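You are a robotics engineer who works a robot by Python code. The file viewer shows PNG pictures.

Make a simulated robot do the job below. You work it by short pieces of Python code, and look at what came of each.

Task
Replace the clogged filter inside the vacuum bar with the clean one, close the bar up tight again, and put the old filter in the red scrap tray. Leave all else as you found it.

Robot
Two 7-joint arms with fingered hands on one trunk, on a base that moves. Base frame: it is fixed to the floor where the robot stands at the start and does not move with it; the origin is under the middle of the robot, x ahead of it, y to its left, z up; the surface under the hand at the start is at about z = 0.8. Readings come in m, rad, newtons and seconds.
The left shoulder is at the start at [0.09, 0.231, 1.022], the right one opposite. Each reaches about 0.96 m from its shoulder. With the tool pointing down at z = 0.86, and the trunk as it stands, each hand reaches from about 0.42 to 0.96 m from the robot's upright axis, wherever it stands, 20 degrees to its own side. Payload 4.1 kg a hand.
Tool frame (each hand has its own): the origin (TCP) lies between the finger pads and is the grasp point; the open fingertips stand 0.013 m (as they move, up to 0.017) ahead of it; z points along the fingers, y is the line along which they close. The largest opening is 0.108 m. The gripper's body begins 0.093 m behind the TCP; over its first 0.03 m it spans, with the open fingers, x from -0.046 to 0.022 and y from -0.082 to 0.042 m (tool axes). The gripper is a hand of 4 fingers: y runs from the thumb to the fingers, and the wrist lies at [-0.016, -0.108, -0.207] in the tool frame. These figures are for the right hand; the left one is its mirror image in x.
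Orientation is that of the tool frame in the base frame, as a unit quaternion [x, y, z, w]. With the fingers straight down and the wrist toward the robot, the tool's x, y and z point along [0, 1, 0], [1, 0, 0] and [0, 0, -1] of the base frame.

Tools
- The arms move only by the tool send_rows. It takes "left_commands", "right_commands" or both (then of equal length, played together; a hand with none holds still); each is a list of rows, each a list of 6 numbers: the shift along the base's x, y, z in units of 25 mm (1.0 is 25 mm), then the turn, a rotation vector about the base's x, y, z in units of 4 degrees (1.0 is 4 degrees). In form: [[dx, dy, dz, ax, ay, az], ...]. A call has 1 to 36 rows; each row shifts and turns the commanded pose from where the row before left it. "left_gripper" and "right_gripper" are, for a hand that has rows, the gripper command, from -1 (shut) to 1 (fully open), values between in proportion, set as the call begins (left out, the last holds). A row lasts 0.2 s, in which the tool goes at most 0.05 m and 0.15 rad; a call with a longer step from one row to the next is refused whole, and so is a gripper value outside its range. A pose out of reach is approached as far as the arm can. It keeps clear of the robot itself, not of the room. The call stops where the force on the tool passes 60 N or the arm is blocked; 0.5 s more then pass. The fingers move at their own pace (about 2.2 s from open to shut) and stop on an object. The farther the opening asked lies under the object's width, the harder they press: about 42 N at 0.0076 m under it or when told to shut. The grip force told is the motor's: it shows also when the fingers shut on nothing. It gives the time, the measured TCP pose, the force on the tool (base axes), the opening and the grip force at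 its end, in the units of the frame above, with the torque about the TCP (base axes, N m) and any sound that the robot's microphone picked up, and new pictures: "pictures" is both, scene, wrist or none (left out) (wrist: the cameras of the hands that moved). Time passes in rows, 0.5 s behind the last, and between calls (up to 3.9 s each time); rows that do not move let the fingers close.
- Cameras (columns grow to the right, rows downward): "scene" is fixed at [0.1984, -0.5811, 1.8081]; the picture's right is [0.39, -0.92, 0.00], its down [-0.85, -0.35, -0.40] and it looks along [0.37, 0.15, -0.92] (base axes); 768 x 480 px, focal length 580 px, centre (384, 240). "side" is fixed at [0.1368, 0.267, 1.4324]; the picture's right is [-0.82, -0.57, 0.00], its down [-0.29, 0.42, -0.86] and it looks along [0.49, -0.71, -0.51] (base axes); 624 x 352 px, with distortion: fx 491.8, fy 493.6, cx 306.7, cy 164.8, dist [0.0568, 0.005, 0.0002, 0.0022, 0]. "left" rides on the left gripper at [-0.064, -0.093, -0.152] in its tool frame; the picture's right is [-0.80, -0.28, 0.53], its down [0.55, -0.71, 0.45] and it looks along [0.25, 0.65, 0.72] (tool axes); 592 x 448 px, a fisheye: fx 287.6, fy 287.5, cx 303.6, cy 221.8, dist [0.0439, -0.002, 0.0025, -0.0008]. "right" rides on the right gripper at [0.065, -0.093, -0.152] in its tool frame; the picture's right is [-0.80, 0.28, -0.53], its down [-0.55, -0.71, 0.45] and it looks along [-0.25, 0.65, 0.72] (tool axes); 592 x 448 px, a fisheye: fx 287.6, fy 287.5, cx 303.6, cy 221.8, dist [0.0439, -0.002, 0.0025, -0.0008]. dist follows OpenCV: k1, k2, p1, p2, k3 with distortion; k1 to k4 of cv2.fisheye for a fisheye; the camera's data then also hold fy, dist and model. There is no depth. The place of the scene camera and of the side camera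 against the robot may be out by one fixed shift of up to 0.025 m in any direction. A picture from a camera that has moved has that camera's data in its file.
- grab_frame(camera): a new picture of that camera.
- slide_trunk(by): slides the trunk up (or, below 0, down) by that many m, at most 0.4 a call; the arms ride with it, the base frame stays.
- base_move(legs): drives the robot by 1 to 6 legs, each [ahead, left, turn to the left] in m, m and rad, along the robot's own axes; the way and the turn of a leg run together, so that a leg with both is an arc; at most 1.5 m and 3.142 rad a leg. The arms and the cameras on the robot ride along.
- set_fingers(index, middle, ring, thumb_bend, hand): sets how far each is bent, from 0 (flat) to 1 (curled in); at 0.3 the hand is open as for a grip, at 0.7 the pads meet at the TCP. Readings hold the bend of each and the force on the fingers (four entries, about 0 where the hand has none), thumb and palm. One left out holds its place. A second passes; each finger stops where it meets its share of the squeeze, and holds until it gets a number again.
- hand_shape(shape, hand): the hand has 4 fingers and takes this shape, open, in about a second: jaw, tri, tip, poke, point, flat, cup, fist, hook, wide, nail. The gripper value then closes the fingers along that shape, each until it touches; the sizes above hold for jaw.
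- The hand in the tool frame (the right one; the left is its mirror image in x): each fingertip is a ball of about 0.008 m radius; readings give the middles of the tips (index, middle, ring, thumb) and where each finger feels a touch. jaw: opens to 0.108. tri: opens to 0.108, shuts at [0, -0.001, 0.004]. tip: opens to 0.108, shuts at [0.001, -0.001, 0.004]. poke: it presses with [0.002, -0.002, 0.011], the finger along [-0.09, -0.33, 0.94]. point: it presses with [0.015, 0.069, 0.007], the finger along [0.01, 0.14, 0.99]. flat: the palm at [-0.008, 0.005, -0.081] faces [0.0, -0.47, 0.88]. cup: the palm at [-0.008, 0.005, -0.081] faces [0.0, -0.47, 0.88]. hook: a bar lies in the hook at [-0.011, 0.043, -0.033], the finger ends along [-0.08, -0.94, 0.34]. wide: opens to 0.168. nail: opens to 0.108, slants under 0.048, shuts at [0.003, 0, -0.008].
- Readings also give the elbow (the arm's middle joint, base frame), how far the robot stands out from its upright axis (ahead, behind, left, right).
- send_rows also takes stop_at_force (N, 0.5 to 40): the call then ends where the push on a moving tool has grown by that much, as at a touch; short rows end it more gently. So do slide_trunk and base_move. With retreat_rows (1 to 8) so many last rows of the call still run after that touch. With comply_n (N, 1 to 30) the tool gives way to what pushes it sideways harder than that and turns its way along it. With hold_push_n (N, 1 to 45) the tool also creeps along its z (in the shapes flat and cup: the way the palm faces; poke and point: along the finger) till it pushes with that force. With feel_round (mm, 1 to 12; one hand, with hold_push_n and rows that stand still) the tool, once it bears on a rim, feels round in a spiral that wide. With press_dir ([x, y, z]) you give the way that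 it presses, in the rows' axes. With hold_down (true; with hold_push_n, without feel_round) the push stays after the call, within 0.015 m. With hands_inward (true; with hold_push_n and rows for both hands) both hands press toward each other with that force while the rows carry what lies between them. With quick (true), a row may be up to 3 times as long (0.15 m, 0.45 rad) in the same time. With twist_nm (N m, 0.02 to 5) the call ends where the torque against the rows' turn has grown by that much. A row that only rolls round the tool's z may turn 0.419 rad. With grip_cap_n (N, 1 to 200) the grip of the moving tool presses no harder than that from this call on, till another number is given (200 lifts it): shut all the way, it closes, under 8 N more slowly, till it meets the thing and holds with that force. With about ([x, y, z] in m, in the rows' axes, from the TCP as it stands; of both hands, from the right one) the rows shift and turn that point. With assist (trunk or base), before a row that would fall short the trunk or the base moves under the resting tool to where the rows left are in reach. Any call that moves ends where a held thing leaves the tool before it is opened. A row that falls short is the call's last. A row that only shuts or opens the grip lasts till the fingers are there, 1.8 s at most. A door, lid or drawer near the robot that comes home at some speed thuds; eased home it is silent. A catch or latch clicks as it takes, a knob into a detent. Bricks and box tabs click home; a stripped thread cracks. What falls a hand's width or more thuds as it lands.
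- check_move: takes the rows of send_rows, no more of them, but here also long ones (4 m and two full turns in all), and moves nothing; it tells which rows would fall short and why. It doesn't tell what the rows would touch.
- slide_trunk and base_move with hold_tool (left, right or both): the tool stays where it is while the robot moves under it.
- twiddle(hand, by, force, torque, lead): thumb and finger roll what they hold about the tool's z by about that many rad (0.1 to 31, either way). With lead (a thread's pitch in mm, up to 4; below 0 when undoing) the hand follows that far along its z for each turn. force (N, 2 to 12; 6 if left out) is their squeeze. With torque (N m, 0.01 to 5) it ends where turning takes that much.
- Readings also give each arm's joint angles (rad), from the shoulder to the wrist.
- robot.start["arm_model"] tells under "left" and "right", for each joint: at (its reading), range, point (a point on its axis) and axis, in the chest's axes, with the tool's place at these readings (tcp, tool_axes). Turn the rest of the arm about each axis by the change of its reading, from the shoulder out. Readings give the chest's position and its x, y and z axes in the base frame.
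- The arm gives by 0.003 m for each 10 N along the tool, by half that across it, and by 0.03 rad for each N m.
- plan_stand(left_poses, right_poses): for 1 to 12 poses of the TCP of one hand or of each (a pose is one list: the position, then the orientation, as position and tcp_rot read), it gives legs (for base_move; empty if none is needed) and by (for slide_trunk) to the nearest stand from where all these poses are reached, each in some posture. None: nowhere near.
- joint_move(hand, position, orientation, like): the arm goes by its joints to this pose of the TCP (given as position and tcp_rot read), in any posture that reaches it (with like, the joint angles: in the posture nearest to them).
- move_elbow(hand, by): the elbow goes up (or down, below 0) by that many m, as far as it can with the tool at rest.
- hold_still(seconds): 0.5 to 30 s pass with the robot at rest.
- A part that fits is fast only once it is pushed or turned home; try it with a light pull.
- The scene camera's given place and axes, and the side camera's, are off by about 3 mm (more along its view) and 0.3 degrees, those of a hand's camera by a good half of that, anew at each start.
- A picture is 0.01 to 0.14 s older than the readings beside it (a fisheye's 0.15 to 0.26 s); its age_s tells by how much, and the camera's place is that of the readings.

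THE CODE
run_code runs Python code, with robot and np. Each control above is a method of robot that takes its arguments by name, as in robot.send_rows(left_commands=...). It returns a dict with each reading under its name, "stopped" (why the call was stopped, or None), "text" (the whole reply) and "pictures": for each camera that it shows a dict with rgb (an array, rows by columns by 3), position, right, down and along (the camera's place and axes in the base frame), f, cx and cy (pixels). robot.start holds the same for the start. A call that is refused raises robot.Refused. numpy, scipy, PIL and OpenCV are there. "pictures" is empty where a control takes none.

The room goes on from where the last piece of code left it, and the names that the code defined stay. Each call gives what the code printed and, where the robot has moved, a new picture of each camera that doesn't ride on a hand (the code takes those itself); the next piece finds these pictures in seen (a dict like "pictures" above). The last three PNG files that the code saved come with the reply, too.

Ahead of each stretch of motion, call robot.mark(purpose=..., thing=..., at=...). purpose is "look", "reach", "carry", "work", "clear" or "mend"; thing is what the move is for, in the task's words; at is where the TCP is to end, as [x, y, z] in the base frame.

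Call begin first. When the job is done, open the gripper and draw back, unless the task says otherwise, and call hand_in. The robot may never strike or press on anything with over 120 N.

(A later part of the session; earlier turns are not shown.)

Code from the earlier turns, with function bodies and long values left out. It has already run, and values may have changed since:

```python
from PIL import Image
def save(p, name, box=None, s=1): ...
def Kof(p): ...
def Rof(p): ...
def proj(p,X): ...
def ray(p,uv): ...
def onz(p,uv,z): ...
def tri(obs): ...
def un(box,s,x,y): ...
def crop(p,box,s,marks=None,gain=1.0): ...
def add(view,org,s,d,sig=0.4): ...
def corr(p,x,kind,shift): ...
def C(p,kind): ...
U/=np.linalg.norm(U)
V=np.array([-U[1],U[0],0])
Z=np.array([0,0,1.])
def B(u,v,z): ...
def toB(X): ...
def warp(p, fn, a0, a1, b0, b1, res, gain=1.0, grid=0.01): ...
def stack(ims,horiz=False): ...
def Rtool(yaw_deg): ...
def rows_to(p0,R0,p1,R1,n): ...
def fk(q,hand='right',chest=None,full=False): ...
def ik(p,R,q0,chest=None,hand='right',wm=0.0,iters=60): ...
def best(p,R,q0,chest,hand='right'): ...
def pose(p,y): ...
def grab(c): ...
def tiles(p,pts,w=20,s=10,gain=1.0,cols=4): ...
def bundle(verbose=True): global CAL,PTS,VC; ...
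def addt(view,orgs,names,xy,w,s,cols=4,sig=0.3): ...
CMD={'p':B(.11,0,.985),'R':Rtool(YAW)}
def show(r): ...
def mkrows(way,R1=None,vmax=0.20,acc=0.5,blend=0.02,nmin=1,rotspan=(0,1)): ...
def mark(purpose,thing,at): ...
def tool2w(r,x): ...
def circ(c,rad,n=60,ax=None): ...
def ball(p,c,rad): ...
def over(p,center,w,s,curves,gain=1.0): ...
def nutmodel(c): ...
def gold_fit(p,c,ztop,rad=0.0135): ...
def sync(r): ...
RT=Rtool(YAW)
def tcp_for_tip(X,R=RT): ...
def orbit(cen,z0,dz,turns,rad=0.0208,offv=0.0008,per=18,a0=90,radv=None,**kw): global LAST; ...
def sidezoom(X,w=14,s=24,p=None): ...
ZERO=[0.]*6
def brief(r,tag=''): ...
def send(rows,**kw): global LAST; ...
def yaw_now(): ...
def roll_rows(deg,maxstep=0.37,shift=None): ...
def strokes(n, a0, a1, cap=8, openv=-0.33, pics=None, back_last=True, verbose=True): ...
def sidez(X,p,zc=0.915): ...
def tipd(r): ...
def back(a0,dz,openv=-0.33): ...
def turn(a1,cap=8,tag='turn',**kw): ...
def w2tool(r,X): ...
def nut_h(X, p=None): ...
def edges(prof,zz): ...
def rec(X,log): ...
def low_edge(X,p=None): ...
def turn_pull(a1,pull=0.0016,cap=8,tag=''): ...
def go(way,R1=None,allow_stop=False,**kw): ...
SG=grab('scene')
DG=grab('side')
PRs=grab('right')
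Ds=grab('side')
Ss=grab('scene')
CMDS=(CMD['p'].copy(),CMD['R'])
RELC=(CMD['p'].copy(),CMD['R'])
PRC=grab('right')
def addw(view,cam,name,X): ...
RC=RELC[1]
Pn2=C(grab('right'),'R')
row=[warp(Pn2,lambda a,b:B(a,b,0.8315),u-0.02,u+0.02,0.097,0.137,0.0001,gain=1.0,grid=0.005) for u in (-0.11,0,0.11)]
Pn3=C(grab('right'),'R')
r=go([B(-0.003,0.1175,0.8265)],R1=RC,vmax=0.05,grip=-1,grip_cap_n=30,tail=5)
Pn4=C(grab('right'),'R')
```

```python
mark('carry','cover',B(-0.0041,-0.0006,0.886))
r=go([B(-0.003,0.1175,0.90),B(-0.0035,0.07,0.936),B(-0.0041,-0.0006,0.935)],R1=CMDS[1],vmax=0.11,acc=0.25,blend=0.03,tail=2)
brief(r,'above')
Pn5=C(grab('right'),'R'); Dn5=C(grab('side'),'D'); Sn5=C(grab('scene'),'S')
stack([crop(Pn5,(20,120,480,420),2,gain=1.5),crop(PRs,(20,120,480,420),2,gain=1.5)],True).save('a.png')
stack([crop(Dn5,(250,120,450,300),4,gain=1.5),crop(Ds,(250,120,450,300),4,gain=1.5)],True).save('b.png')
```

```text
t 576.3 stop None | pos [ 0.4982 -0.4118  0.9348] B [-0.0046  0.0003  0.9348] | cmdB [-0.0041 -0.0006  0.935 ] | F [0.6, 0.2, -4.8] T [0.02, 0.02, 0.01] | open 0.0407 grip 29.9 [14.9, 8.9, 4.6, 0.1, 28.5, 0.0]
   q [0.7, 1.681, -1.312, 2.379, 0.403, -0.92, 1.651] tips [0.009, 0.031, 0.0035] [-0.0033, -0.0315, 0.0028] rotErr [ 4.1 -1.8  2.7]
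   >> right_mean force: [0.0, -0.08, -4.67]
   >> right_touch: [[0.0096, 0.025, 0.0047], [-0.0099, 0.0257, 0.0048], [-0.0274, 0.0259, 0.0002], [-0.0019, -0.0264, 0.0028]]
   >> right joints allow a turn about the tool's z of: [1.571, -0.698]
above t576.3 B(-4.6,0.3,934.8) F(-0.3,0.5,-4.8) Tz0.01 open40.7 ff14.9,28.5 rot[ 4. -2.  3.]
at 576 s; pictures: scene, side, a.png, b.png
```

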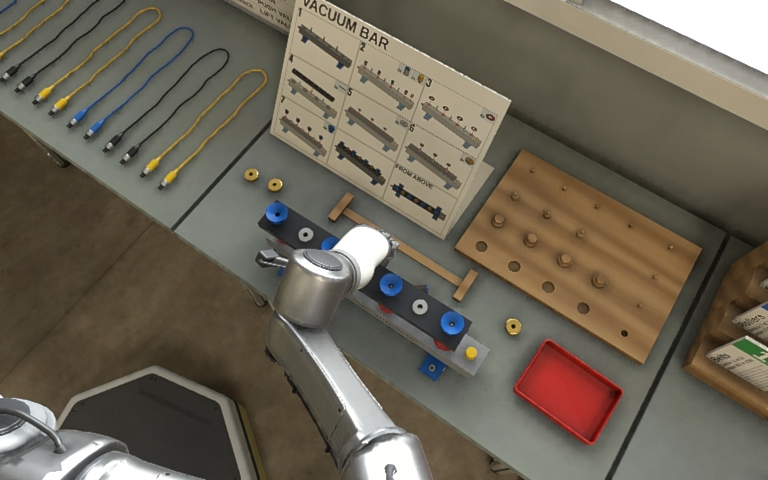

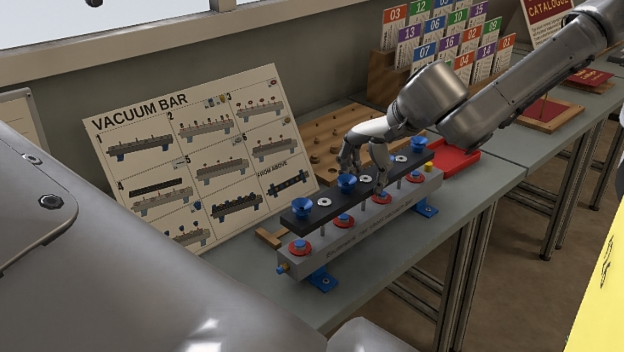

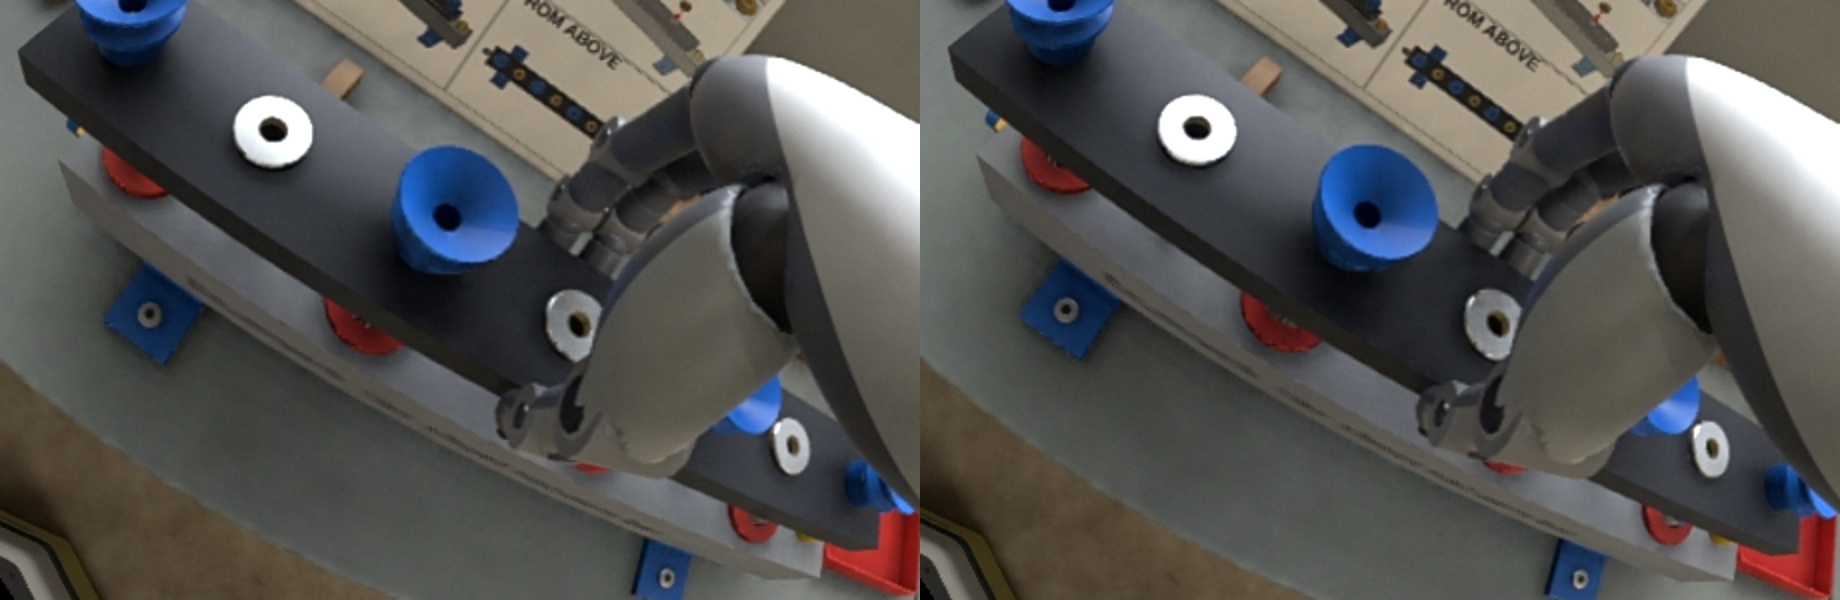

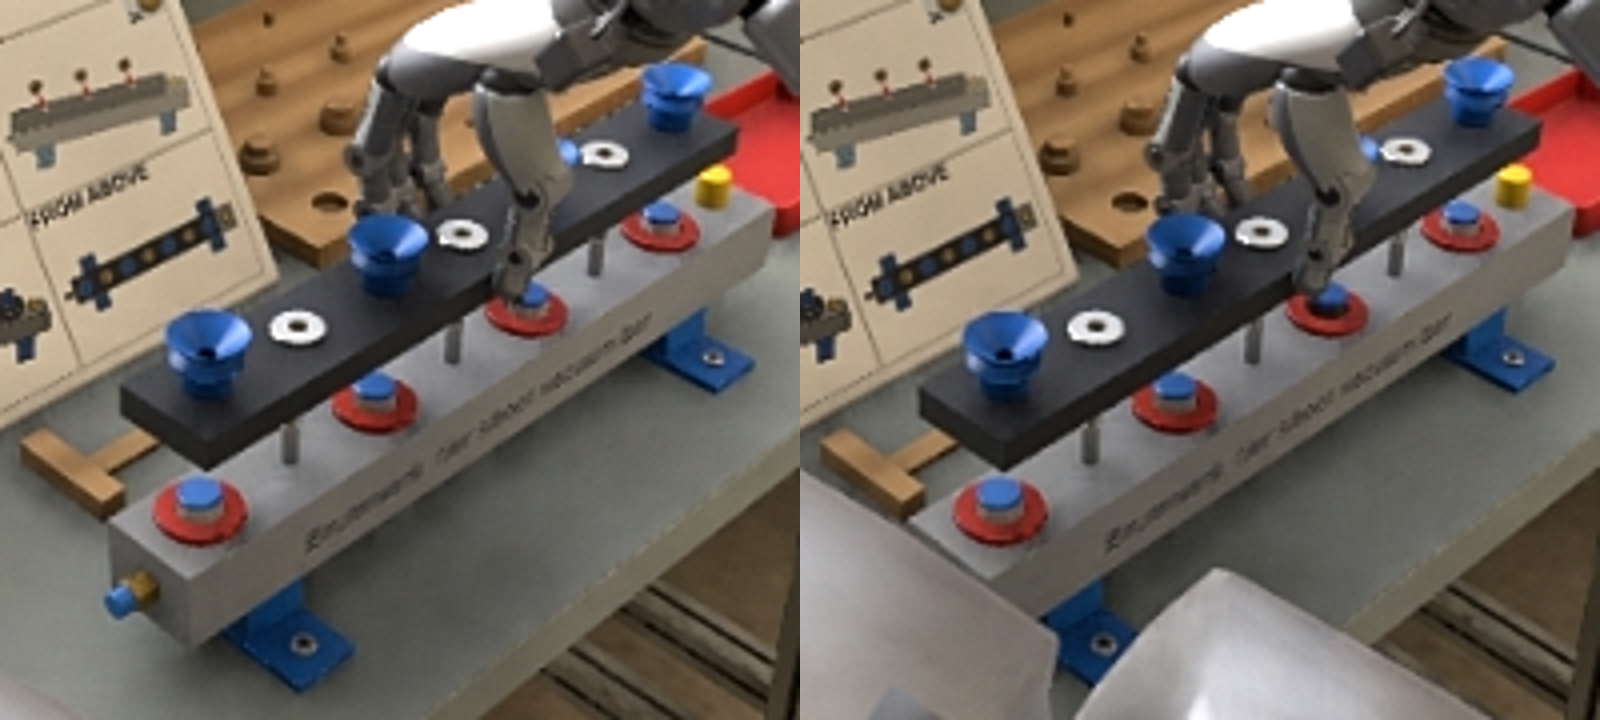

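```python
import cv2
def cal(p,k):
    return p
print([ (n,np.round(globals()[n]['position'],4)) for n in ('Ss','SG','Sn5','Ds','DG','Dn5')])
def washer_xy(p,u,z,v=0.0,R=0.02,show_=False):
    res=0.0002
    im=np.array(warp(p,lambda a,b:B(a,b,z),u-R,u+R,v-R,v+R,res,grid=1)).astype(float)
    g=im.min(2); sat=im.max(2)-im.min(2)
    n=g.shape[0]
    yy,xx=np.mgrid[:n,:n]
    rr=np.hypot(xx-n/2,yy-n/2)*res
    hi=np.percentile(g[(rr>0.006)&(rr<0.009)],50); lo=np.percentile(g[(rr>0.017)&(rr<0.019)],40)
    m=((g>(hi+lo)/2)&(sat<60)&(rr<0.017)).astype(np.uint8)
    cs,_=cv2.findContours(m,cv2.RETR_EXTERNAL,cv2.CHAIN_APPROX_NONE)
    c=max(cs,key=cv2.contourArea); M=cv2.moments(c)
    x,y=M['m10']/M['m00'],M['m01']/M['m00']
    return B(u-R+(x+0.5)*res, v+R-(y+0.5)*res, z), np.sqrt(M['m00']/np.pi)*res
def closest(ps,Xs):
    A=np.zeros((3,3));b=np.zeros(3)
    for p,X in zip(ps,Xs):
        o=np.array(p['position']); d=X-o; d/=np.linalg.norm(d)
        M=np.eye(3)-np.outer(d,d); A+=M; b+=M@o
    return np.linalg.solve(A,b)
def washers(S_,D_,z):
    out=[]
    for u in (-0.11,0.11):
        Xs,ra=washer_xy(S_,u,z); Xd,rb=washer_xy(D_,u,z)
        X=closest([S_,D_],[Xs,Xd]); out.append(toB(X))
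        print('  u',u,'scene',np.round(toB(Xs)[:2]*1000,1),'side',np.round(toB(Xd)[:2]*1000,1),'r',round(ra*1e3,1),round(rb*1e3,1),'-> ',np.round(toB(X)*1000,1))
    return out
def CC(p,k):
    ref={'S':Sn5,'D':Dn5}[k]; q=dict(ref); q['rgb']=p['rgb']; return q
for tag,S_,D_,z in (('now',Sn5,Dn5,0.939),('lifted',Ss,Ds,0.939),('seated',SG,DG,0.893)):
    print(tag); washers(CC(S_,'S'),CC(D_,'D'),z)
```

```text
[('Ss', array([ 0.1984, -0.5811,  1.8081])), ('SG', array([ 0.1984, -0.5811,  1.8081])), ('Sn5', array([ 0.2081, -0.5706,  1.807 ])), ('Ds', array([0.1368, 0.267 , 1.4324])), ('DG', array([0.1368, 0.267 , 1.4324])), ('Dn5', array([0.1486, 0.2755, 1.431 ]))]
now
Traceback (most recent call last):
  File "code87", line 34, in <module>
    print(tag); washers(CC(S_,'S'),CC(D_,'D'),z)
                ~~~~~~~^^^^^^^^^^^^^^^^^^^^^^^^^
  File "code87", line 27, in washers
    Xs,ra=washer_xy(S_,u,z); Xd,rb=washer_xy(D_,u,z)
          ~~~~~~~~~^^^^^^^^
  File "code87", line 12, in washer_xy
    hi=np.percentile(g[(rr>0.006)&(rr<0.009)],50); lo=np.percentile(g[(rr>0.017)&(rr<0.019)],40)
                     ~^^^^^^^^^^^^^^^^^^^^^^^
IndexError: boolean index did not match indexed array along axis 1; size of axis is 201 but size of corresponding boolean axis is 200
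at 576 s; pictures: none, as the robot has not moved
```

```python
def washer_xy(p,u,z,v=0.0,R=0.02):
    res=0.0002
    im=np.array(warp(p,lambda a,b:B(a,b,z),u-R,u+R+1e-6,v-R,v+R+1e-6,res,grid=1)).astype(float)
    g=im.min(2); sat=im.max(2)-im.min(2)
    n,m_=g.shape
    yy,xx=np.mgrid[:n,:m_]
    rr=np.hypot(xx-m_/2,yy-n/2)*res
    hi=np.percentile(g[(rr>0.006)&(rr<0.009)],50); lo=np.percentile(g[(rr>0.017)&(rr<0.019)],40)
    m=((g>(hi+lo)/2)&(sat<60)&(rr<0.017)).astype(np.uint8)
    cs,_=cv2.findContours(m,cv2.RETR_EXTERNAL,cv2.CHAIN_APPROX_NONE)
    c=max(cs,key=cv2.contourArea); M=cv2.moments(c)
    x,y=M['m10']/M['m00'],M['m01']/M['m00']
    return B(u-R+x*res, v+R-y*res, z), np.sqrt(M['m00']/np.pi)*res
for tag,S_,D_,z in (('now',Sn5,Dn5,0.939),('lifted',Ss,Ds,0.939),('seated',SG,DG,0.893)):
    print(tag); washers(CC(S_,'S'),CC(D_,'D'),z)
print('again'); washers(C(grab('scene'),'S'),C(grab('side'),'D'),0.939)
ims=[]
for S_,D_,z in ((Sn5,Dn5,0.939),(Ss,Ds,0.939),(SG,DG,0.893)):
    ims.append(stack([warp(p,lambda a,b:B(a,b,z),u-0.02,u+0.02,-0.02,0.02,0.00012,grid=0.005) for p in (CC(S_,'S'),CC(D_,'D')) for u in (-0.11,0.11)],True))
stack(ims,False).save('a.png')
```

```text
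now
  u -0.11 scene [-111.8   -2.1] side [-105.2    0.9] r 12.0 12.0 ->  [-110.    -3.6  943.8]
  u 0.11 scene [109.3   0.2] side [109.9   0.2] r 11.9 11.8 ->  [109.4  -0.  939.4]
lifted
  u -0.11 scene [-110.1   -0.7] side [-105.8    1.3] r 12.0 12.0 ->  [-109.    -1.7  942.1]
  u 0.11 scene [110.4   0.5] side [113.2   1.8] r 11.9 12.3 ->  [110.6  -0.  940.8]
seated
  u -0.11 scene [-109.9   -0. ] side [-108.1    0.9] r 11.9 12.4 ->  [-109.4   -0.4  894.4]
  u 0.11 scene [110.1  -1.4] side [112.2  -0.2] r 12.0 12.5 ->  [110.2  -1.6 894.5]
again
  u -0.11 scene [-111.8   -2.1] side [-105.2    0.9] r 12.0 12.0 ->  [-110.    -3.6  943.8]
  u 0.11 scene [109.3   0.2] side [109.9   0.2] r 11.9 11.8 ->  [109.4  -0.  939.4]
at 576 s; pictures: a.png
```

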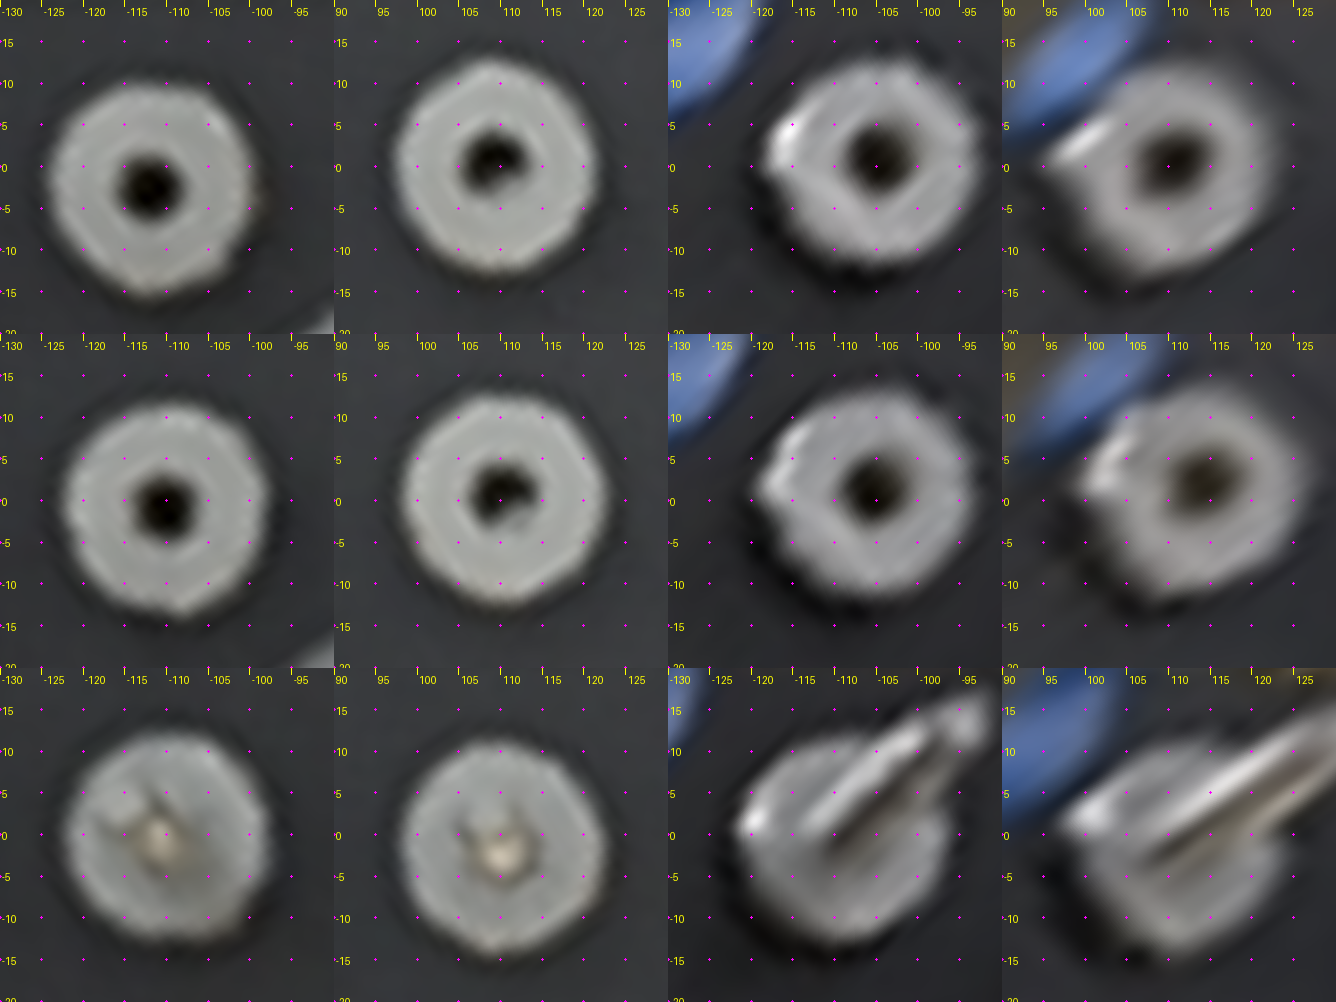

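```python
from scipy.spatial.transform import Rotation as Rot
R1=Rot.from_rotvec(-0.021*Z)*Rot.from_rotvec(-0.019*V)*CMD['R']
r=go([CMD['p']+0.0007*U+0.0008*V-0.008*Z],R1=R1,vmax=0.03,nmin=3,tail=2)
brief(r,'corr')
Dn6=C(grab('side'),'D'); Sn6=C(grab('scene'),'S')
w=washers(Sn6,Dn6,0.933)
```

```text
t 577.8 stop None | pos [ 0.497  -0.413   0.9274] B [-0.0032 -0.0007  0.9274] | cmdB [-0.0034  0.0002  0.927 ] | F [-0.1, 0.4, -5.5] T [0.0, 0.0, -0.03] | open 0.0407 grip 30.2 [14.8, 8.9, 4.5, 0.0, 28.5, 0.0]
   q [0.693, 1.655, -1.316, 2.372, 0.387, -0.962, 1.665] tips [0.009, 0.031, 0.0035] [-0.0033, -0.0315, 0.0028] rotErr [ 7.6 -0.1  2.4]
   >> right_mean force: [0.04, -0.25, -4.52]
   >> right_touch: [[0.009, 0.0248, 0.0041], [-0.01, 0.0257, 0.0051], [-0.0269, 0.0254, 0.0003], [-0.0037, -0.0269, 0.0023]]
   >> right joints allow a turn about the tool's z of: [1.571, -0.698]
corr t577.8 B(-3.2,-0.7,927.4) F(-0.4,-0.2,-5.5) Tz-0.03 open40.7 ff14.8,28.5 rot[ 8. -0.  2.] 
  u -0.11 scene [-109.4   -1.3] side [-108.7   -1. ] r 12.0 11.8 ->  [-109.2   -1.4  933.5]
  u 0.11 scene [110.3  -2.2] side [109.9  -2.3] r 12.0 12.0 ->  [110.2  -2.1 932.8]
at 578 s; pictures: scene, side
```

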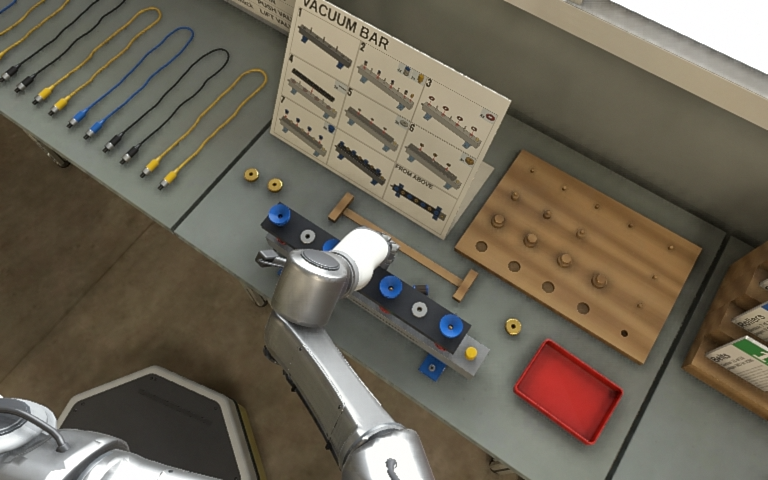

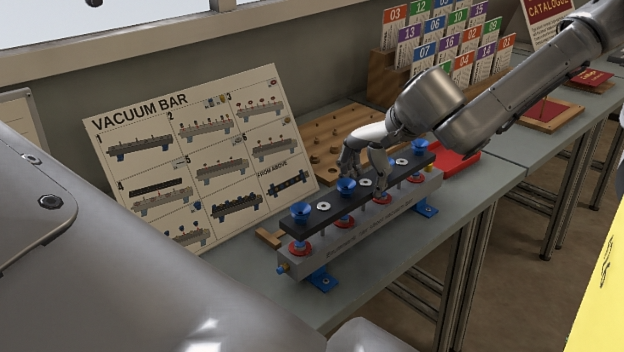

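```python
p0=CMD['p'].copy()
r=go([p0+0.0008*V-0.002*Z,p0+0.0008*V-0.017*Z],vmax=0.015,blend=0.001,tail=2,stop_at_force=4,allow_stop=True)
brief(r,'in')
Dn7=C(grab('side'),'D'); Sn7=C(grab('scene'),'S'); Pn7=C(grab('right'),'R')
w=washers(Sn7,Dn7,0.917)
crop(Pn7,(20,120,480,420),3,gain=1.5).save('a.png')
```

```text
t 580.5 stop None | pos [ 0.4988 -0.412   0.9113] B [-0.0045  0.0009  0.9113] | cmdB [-0.0034  0.001   0.91  ] | F [0.0, -0.1, -5.1] T [0.03, -0.04, -0.02] | open 0.0407 grip 29.7 [15.1, 8.9, 4.7, 0.1, 28.5, 0.0]
   q [0.663, 1.627, -1.321, 2.344, 0.346, -0.956, 1.681] tips [0.009, 0.031, 0.0035] [-0.0033, -0.0315, 0.0028] rotErr [ 7.6 -0.1  2.4]
   >> right_mean force: [-0.32, 0.02, -4.72]
   >> right_touch: [[0.0101, 0.0249, 0.0036], [-0.01, 0.0254, 0.0052], [-0.0263, 0.0257, -0.0001], [-0.0024, -0.0268, 0.0027]]
   >> right joints allow a turn about the tool's z of: [1.571, -0.698]
in t580.5 B(-4.5,0.9,911.3) F(0.1,0.0,-5.1) Tz-0.02 open40.7 ff15.1,28.5 rot[ 8. -0.  2.] 
  u -0.11 scene [-109.1   -0.7] side [-108.9   -0.7] r 12.1 11.8 ->  [-109.    -0.8  917.1]
  u 0.11 scene [110.5  -1.7] side [109.4  -2. ] r 11.9 12.0 ->  [110.4  -1.4 916.3]
at 580 s; pictures: scene, side, a.png
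```

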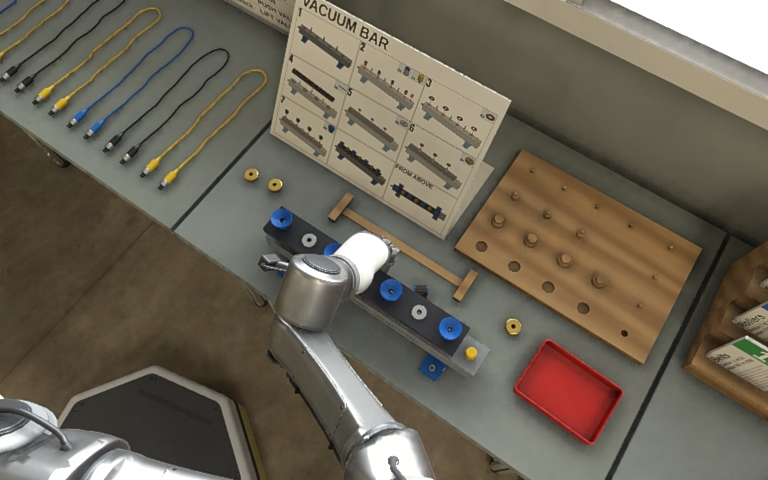

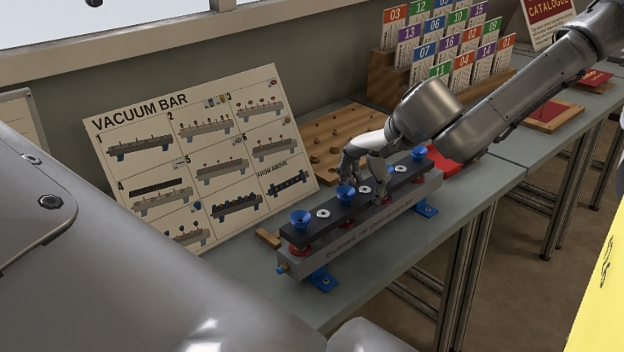

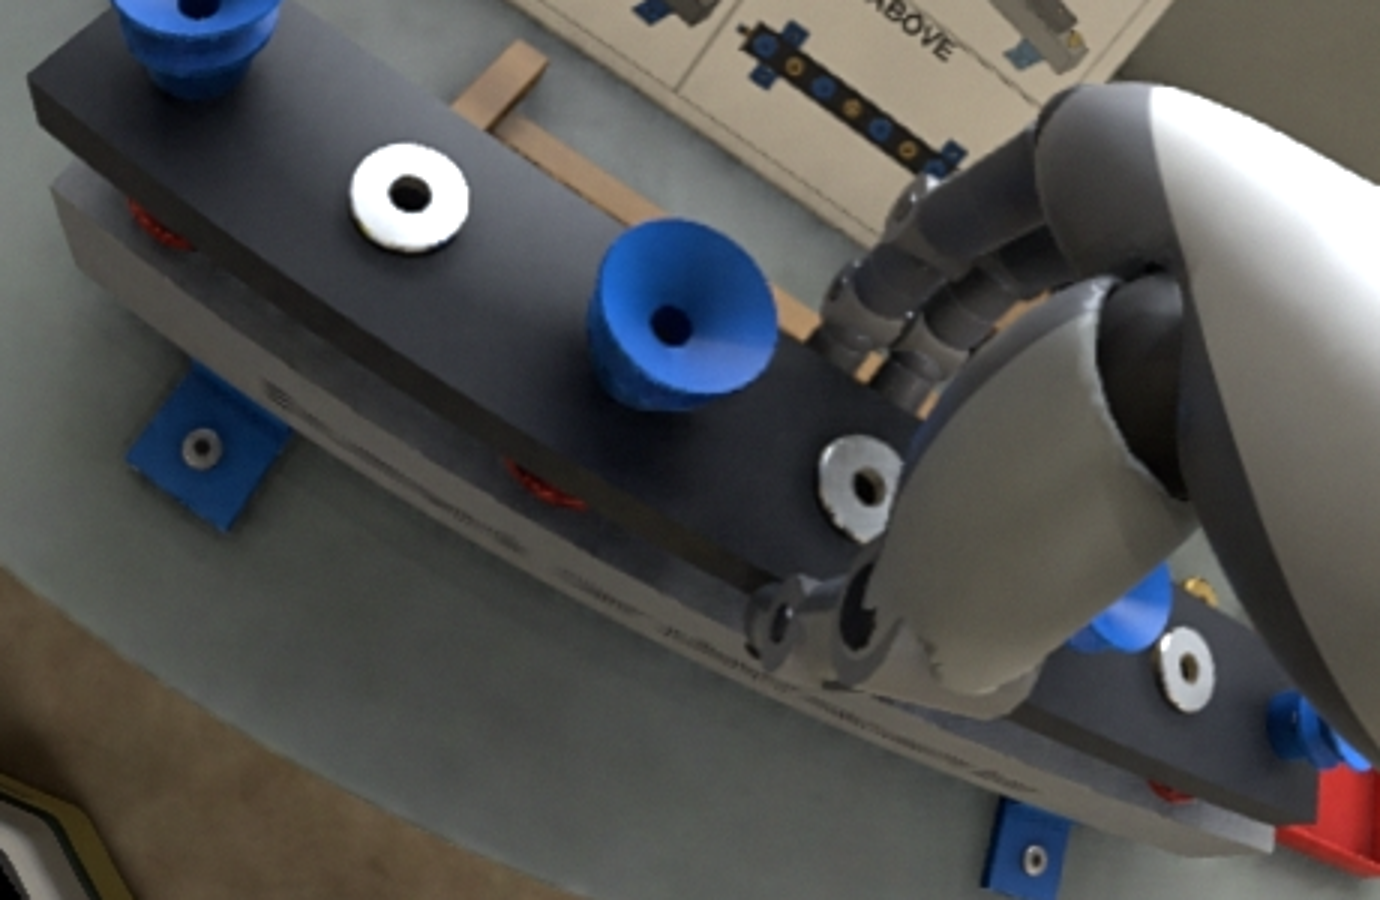

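```python
p0=CMD['p'].copy()
r=go([p0-0.012*Z],vmax=0.015,tail=1,stop_at_force=4,allow_stop=True)
brief(r,'in2')
Dn8=C(grab('side'),'D'); Sn8=C(grab('scene'),'S'); Pn8=C(grab('right'),'R')
w=washers(Sn8,Dn8,0.905)
crop(Pn8,(20,120,480,420),3,gain=1.2).save('a.png')
```

```text
t 582.6 stop None | pos [ 0.4977 -0.4134  0.8976] B [-0.0029  0.0001  0.8976] | cmdB [-0.0034  0.001   0.898 ] | F [0.5, 1.9, -5.5] T [0.02, 0.04, 0.05] | open 0.0405 grip 30.0 [15.0, 8.7, 4.5, 0.0, 28.0, 0.0]
   q [0.641, 1.602, -1.325, 2.321, 0.312, -0.949, 1.691] tips [0.0082, 0.0298, 0.0046] [-0.0033, -0.0315, 0.0028] rotErr [6.4 1.5 3.7]
   >> right_touch: [[0.0076, 0.0252, 0.0053], [-0.0103, 0.0254, 0.0044], [-0.0272, 0.026, 0.0005], [-0.0025, -0.0259, 0.0032]]
   >> right joints allow a turn about the tool's z of: [1.571, -0.698]
in2 t582.6 B(-2.9,0.1,897.6) F(-2.0,0.1,-5.5) Tz0.05 open40.5 ff15.0,28.0 rot[6. 1. 4.] 
  u -0.11 scene [-108.3   -1.4] side [-112.6   -3.7] r 12.0 12.0 ->  [-109.4   -0.6  901.6]
  u 0.11 scene [110.3  -2. ] side [110.7  -1.9] r 11.9 12.1 ->  [110.4  -2.1 905.2]
at 583 s; pictures: scene, side, a.png
```

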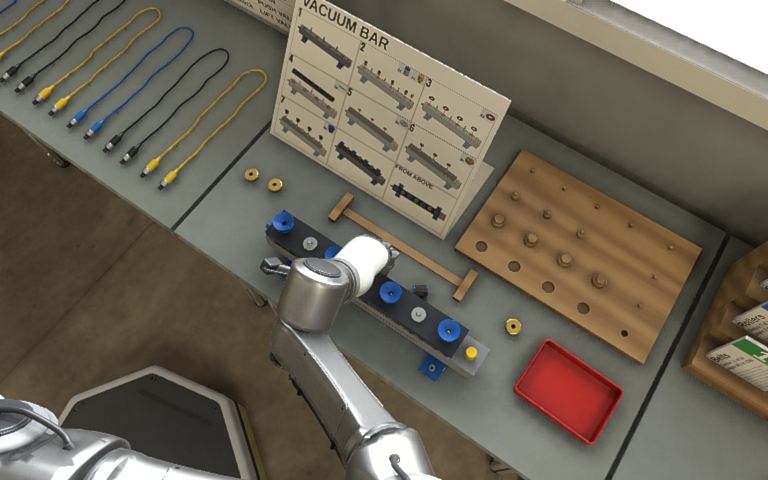

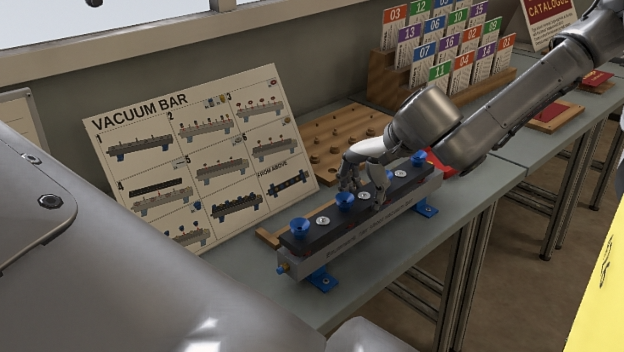

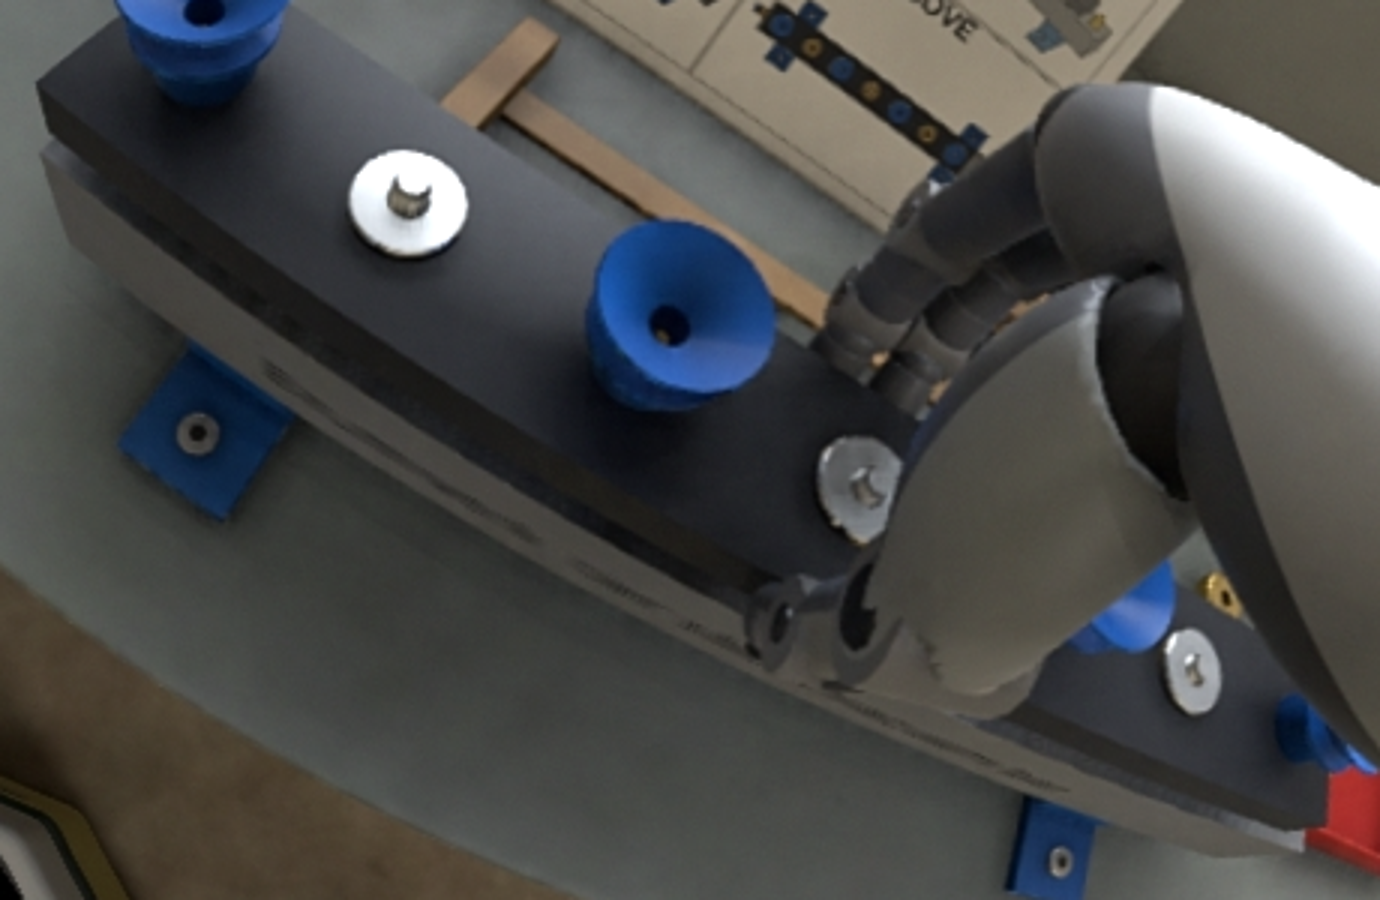

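```python
p0=CMD['p'].copy()
r=go([p0-0.0125*Z+0.0003*U],vmax=0.012,tail=2,stop_at_force=8,allow_stop=True)
brief(r,'seat')
Dn9=C(grab('side'),'D'); Sn9=C(grab('scene'),'S'); Pn9=C(grab('right'),'R')
w=washers(Sn9,Dn9,0.893)
crop(Pn9,(20,120,480,420),3,gain=1.2).save('a.png')
stack([crop(Dn9,(260,140,450,300),5,gain=1.5),crop(DG,(260,140,450,300),5,gain=1.5)],True).save('b.png')
```

```text
t 585.1 stop None | pos [ 0.4986 -0.4124  0.8866] B [-0.0041  0.0008  0.8866] | cmdB [-0.0031  0.001   0.8855] | F [1.8, -2.7, -0.8] T [0.05, -0.02, -0.02] | open 0.0399 grip 30.2 [16.3, 9.4, 5.0, 0.0, 28.9, 0.0]
   q [0.623, 1.583, -1.326, 2.304, 0.286, -0.949, 1.702] tips [0.0087, 0.0303, 0.0047] [-0.0024, -0.031, 0.0032] rotErr [4.8 0.2 0.9]
   >> right_mean force: [1.3, -1.57, -0.19]
   >> right_touch: [[0.0089, 0.0251, 0.0052], [-0.0102, 0.0254, 0.0048], [-0.0286, 0.0258, -0.0001], [-0.0035, -0.0256, 0.003]]
   >> right joints allow a turn about the tool's z of: [1.571, -0.873]
seat t585.1 B(-4.1,0.8,886.6) F(2.3,2.3,-0.8) Tz-0.02 open39.9 ff16.3,28.9 rot[5. 0. 1.] 
  u -0.11 scene [-109.8   -0.4] side [-108.     0.6] r 12.0 12.5 ->  [-109.3   -0.8  894.5]
  u 0.11 scene [110.3  -1.8] side [112.3  -0.5] r 12.0 12.6 ->  [110.4  -2.  894.4]
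at 585 s; pictures: scene, side, a.png, b.png
```

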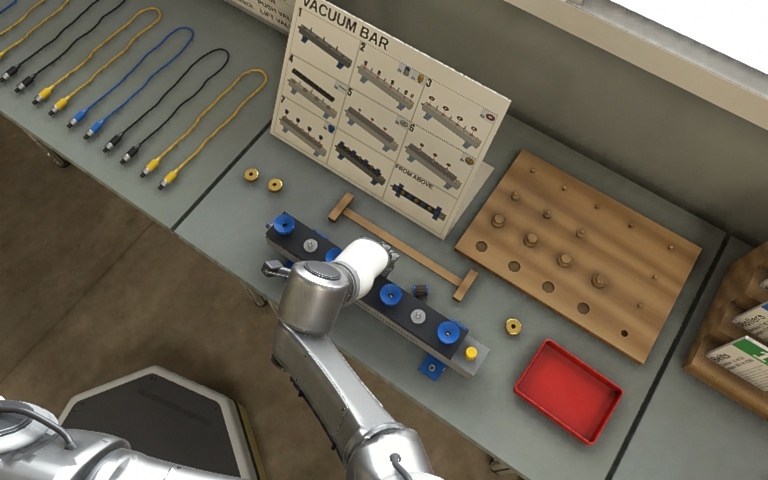

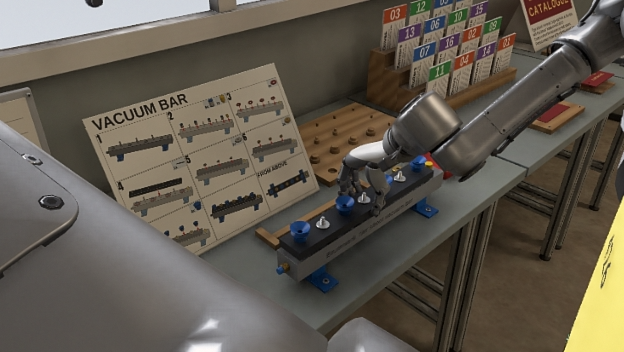

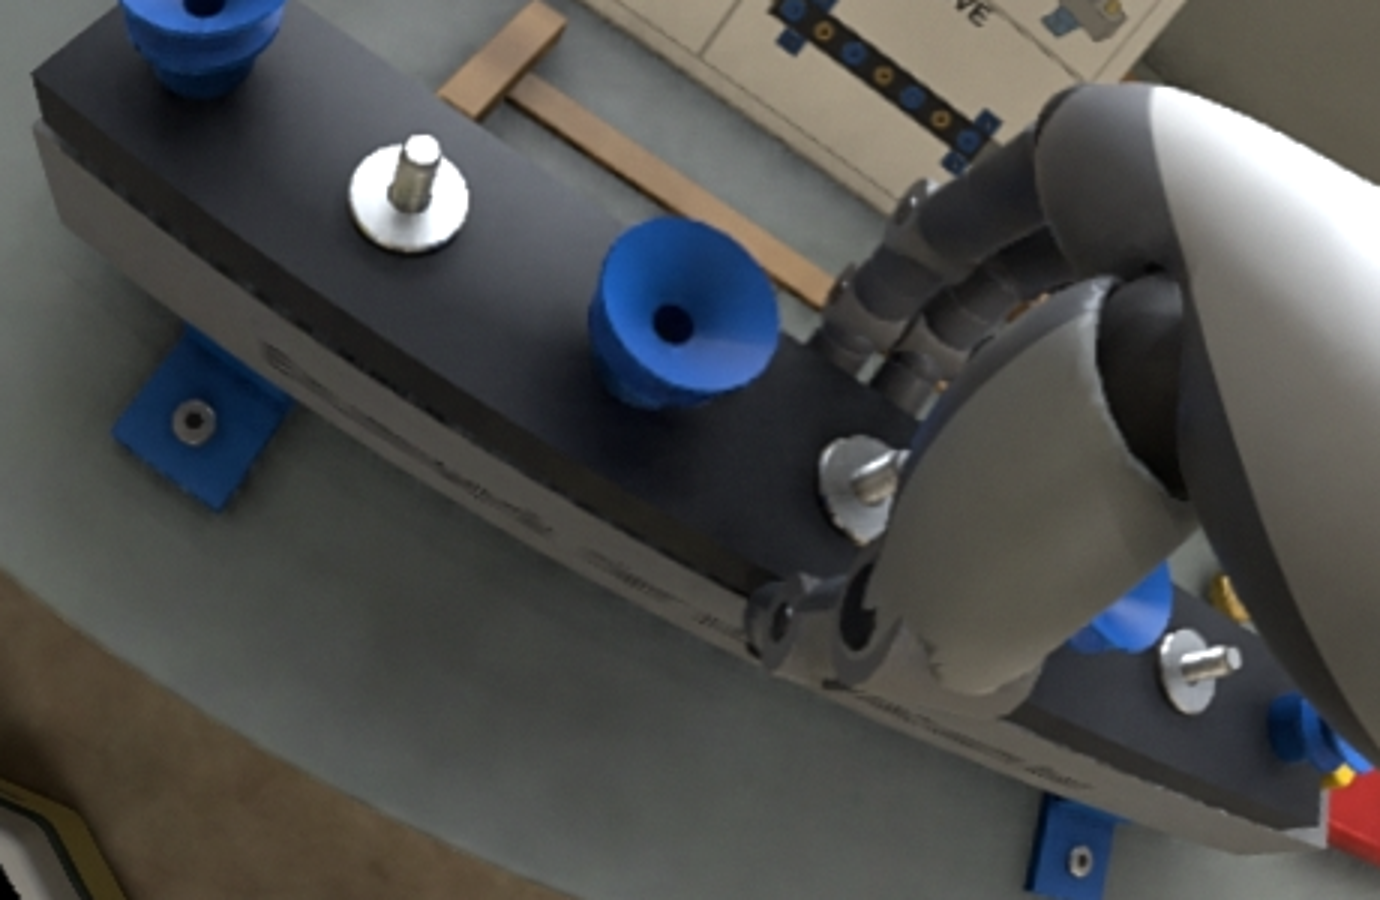

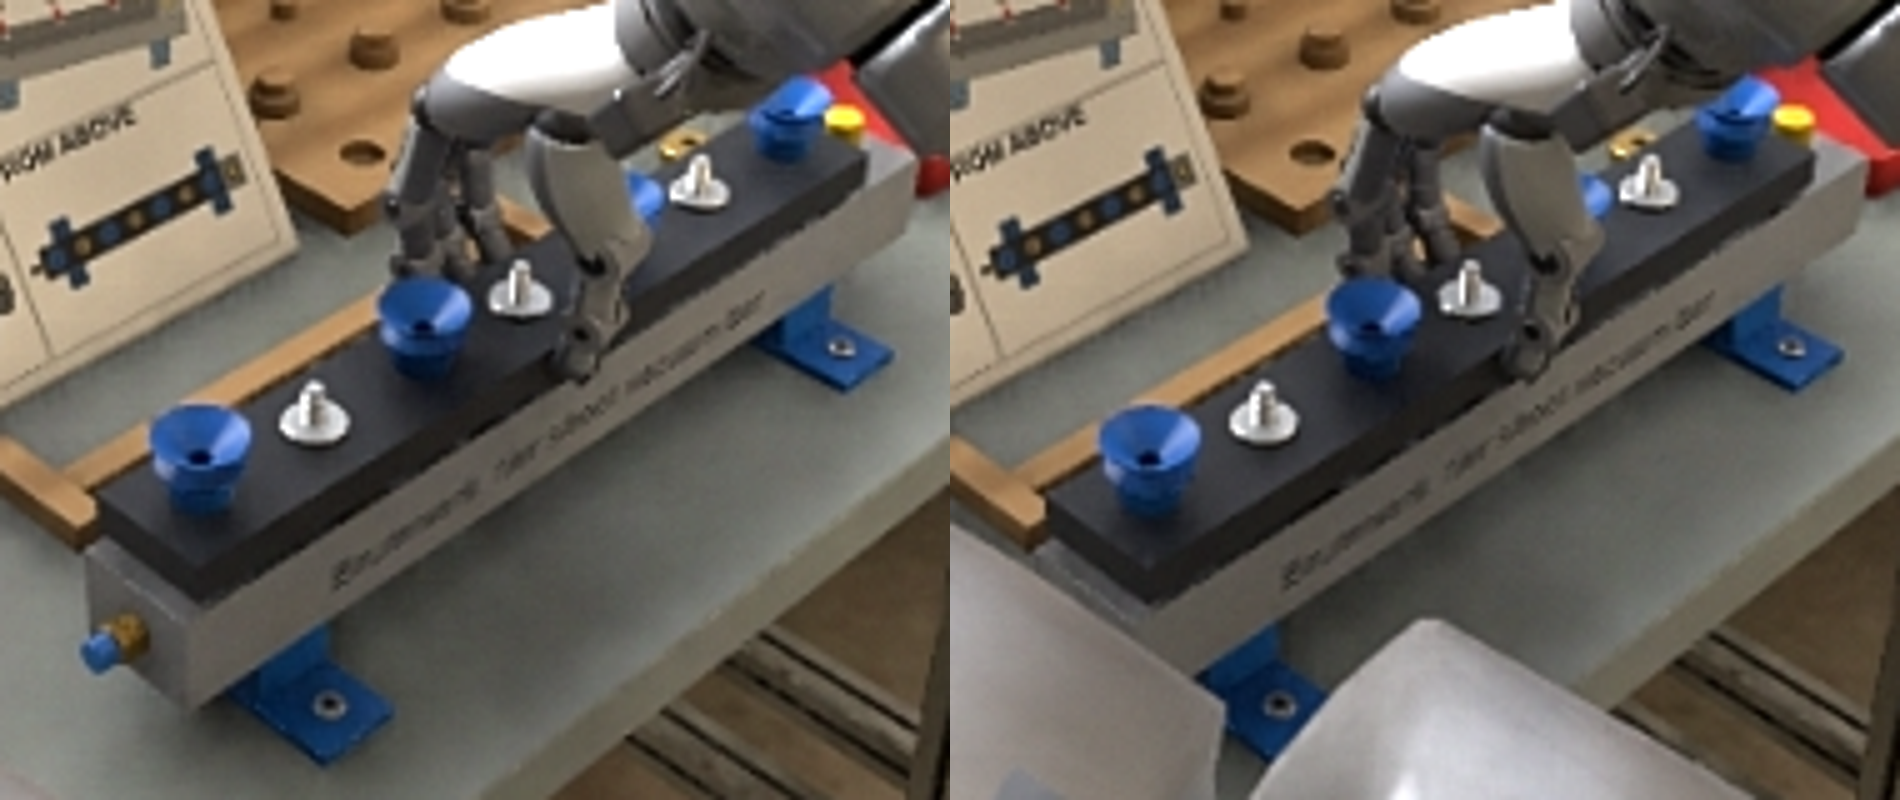

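```python
mark('clear','cover',B(-0.06,0.02,0.965))
r=send([ZERO]*3,right_gripper=0.33,grip_cap_n=8); brief(r,'rel')
if not r['stopped']:
    p0=CMD['p'].copy()
    r=go([p0+0.062*Z,B(-0.06,0.02,0.965)],R1=RT,vmax=0.2)
    Dn10=C(grab('side'),'D'); Sn10=C(grab('scene'),'S'); Pn10=C(grab('right'),'R')
    Image.fromarray(Pn10['rgb']).resize((1184,896),Image.BICUBIC).save('a.png')
print({k:np.round(toB(v),4) for k,v in PTS.items() if k.startswith('pk')})
for nm in ('REL1','REL2','REL3'):
    x=globals()[nm]; print(nm,toB(x[0]),np.degrees((x[1]*RT.inv()).as_rotvec()))
```

```text
rel t587.2 B(-4.0,0.7,886.6) F(0.8,0.7,-0.2) Tz-0.01 open72.1 ff0.0,0.0 rot[5. 0. 1.] 
t 588.8 stop None | pos [ 0.5285 -0.3618  0.9651] B [-0.0597  0.0198  0.9651] | cmdB [-0.06   0.02   0.965] | F [0.0, 0.2, 0.9] T [-0.02, 0.02, -0.02] | open 0.0721 grip 0.1 [0.0, 0.0, 0.0, 0.0, 0.1, 0.0]
   q [0.813, 1.55, -1.241, 2.405, 0.559, -1.122, 1.595] tips [0.0082, 0.0437, 0.0044] [-0.0049, -0.0437, 0.0027] rotErr [3.1 2.5 3.7]
   >> right joints allow a turn about the tool's z of: [1.571, -0.873]
{'pk1': array([-0.273 ,  0.0844,  0.8142]), 'pk2': array([-0.3259,  0.0768,  0.8136]), 'pk3': array([0.2494, 0.0993, 0.8128])}
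REL1 [-0.2752  0.0842  0.814 ] [ 0.  0. 10.]
REL2 [-0.3249  0.0795  0.8129] [ 0.  0. 15.]
REL3 [0.2494 0.1011 0.8133] [ 0.  0. 20.]
at 589 s; pictures: scene, side, a.png
```

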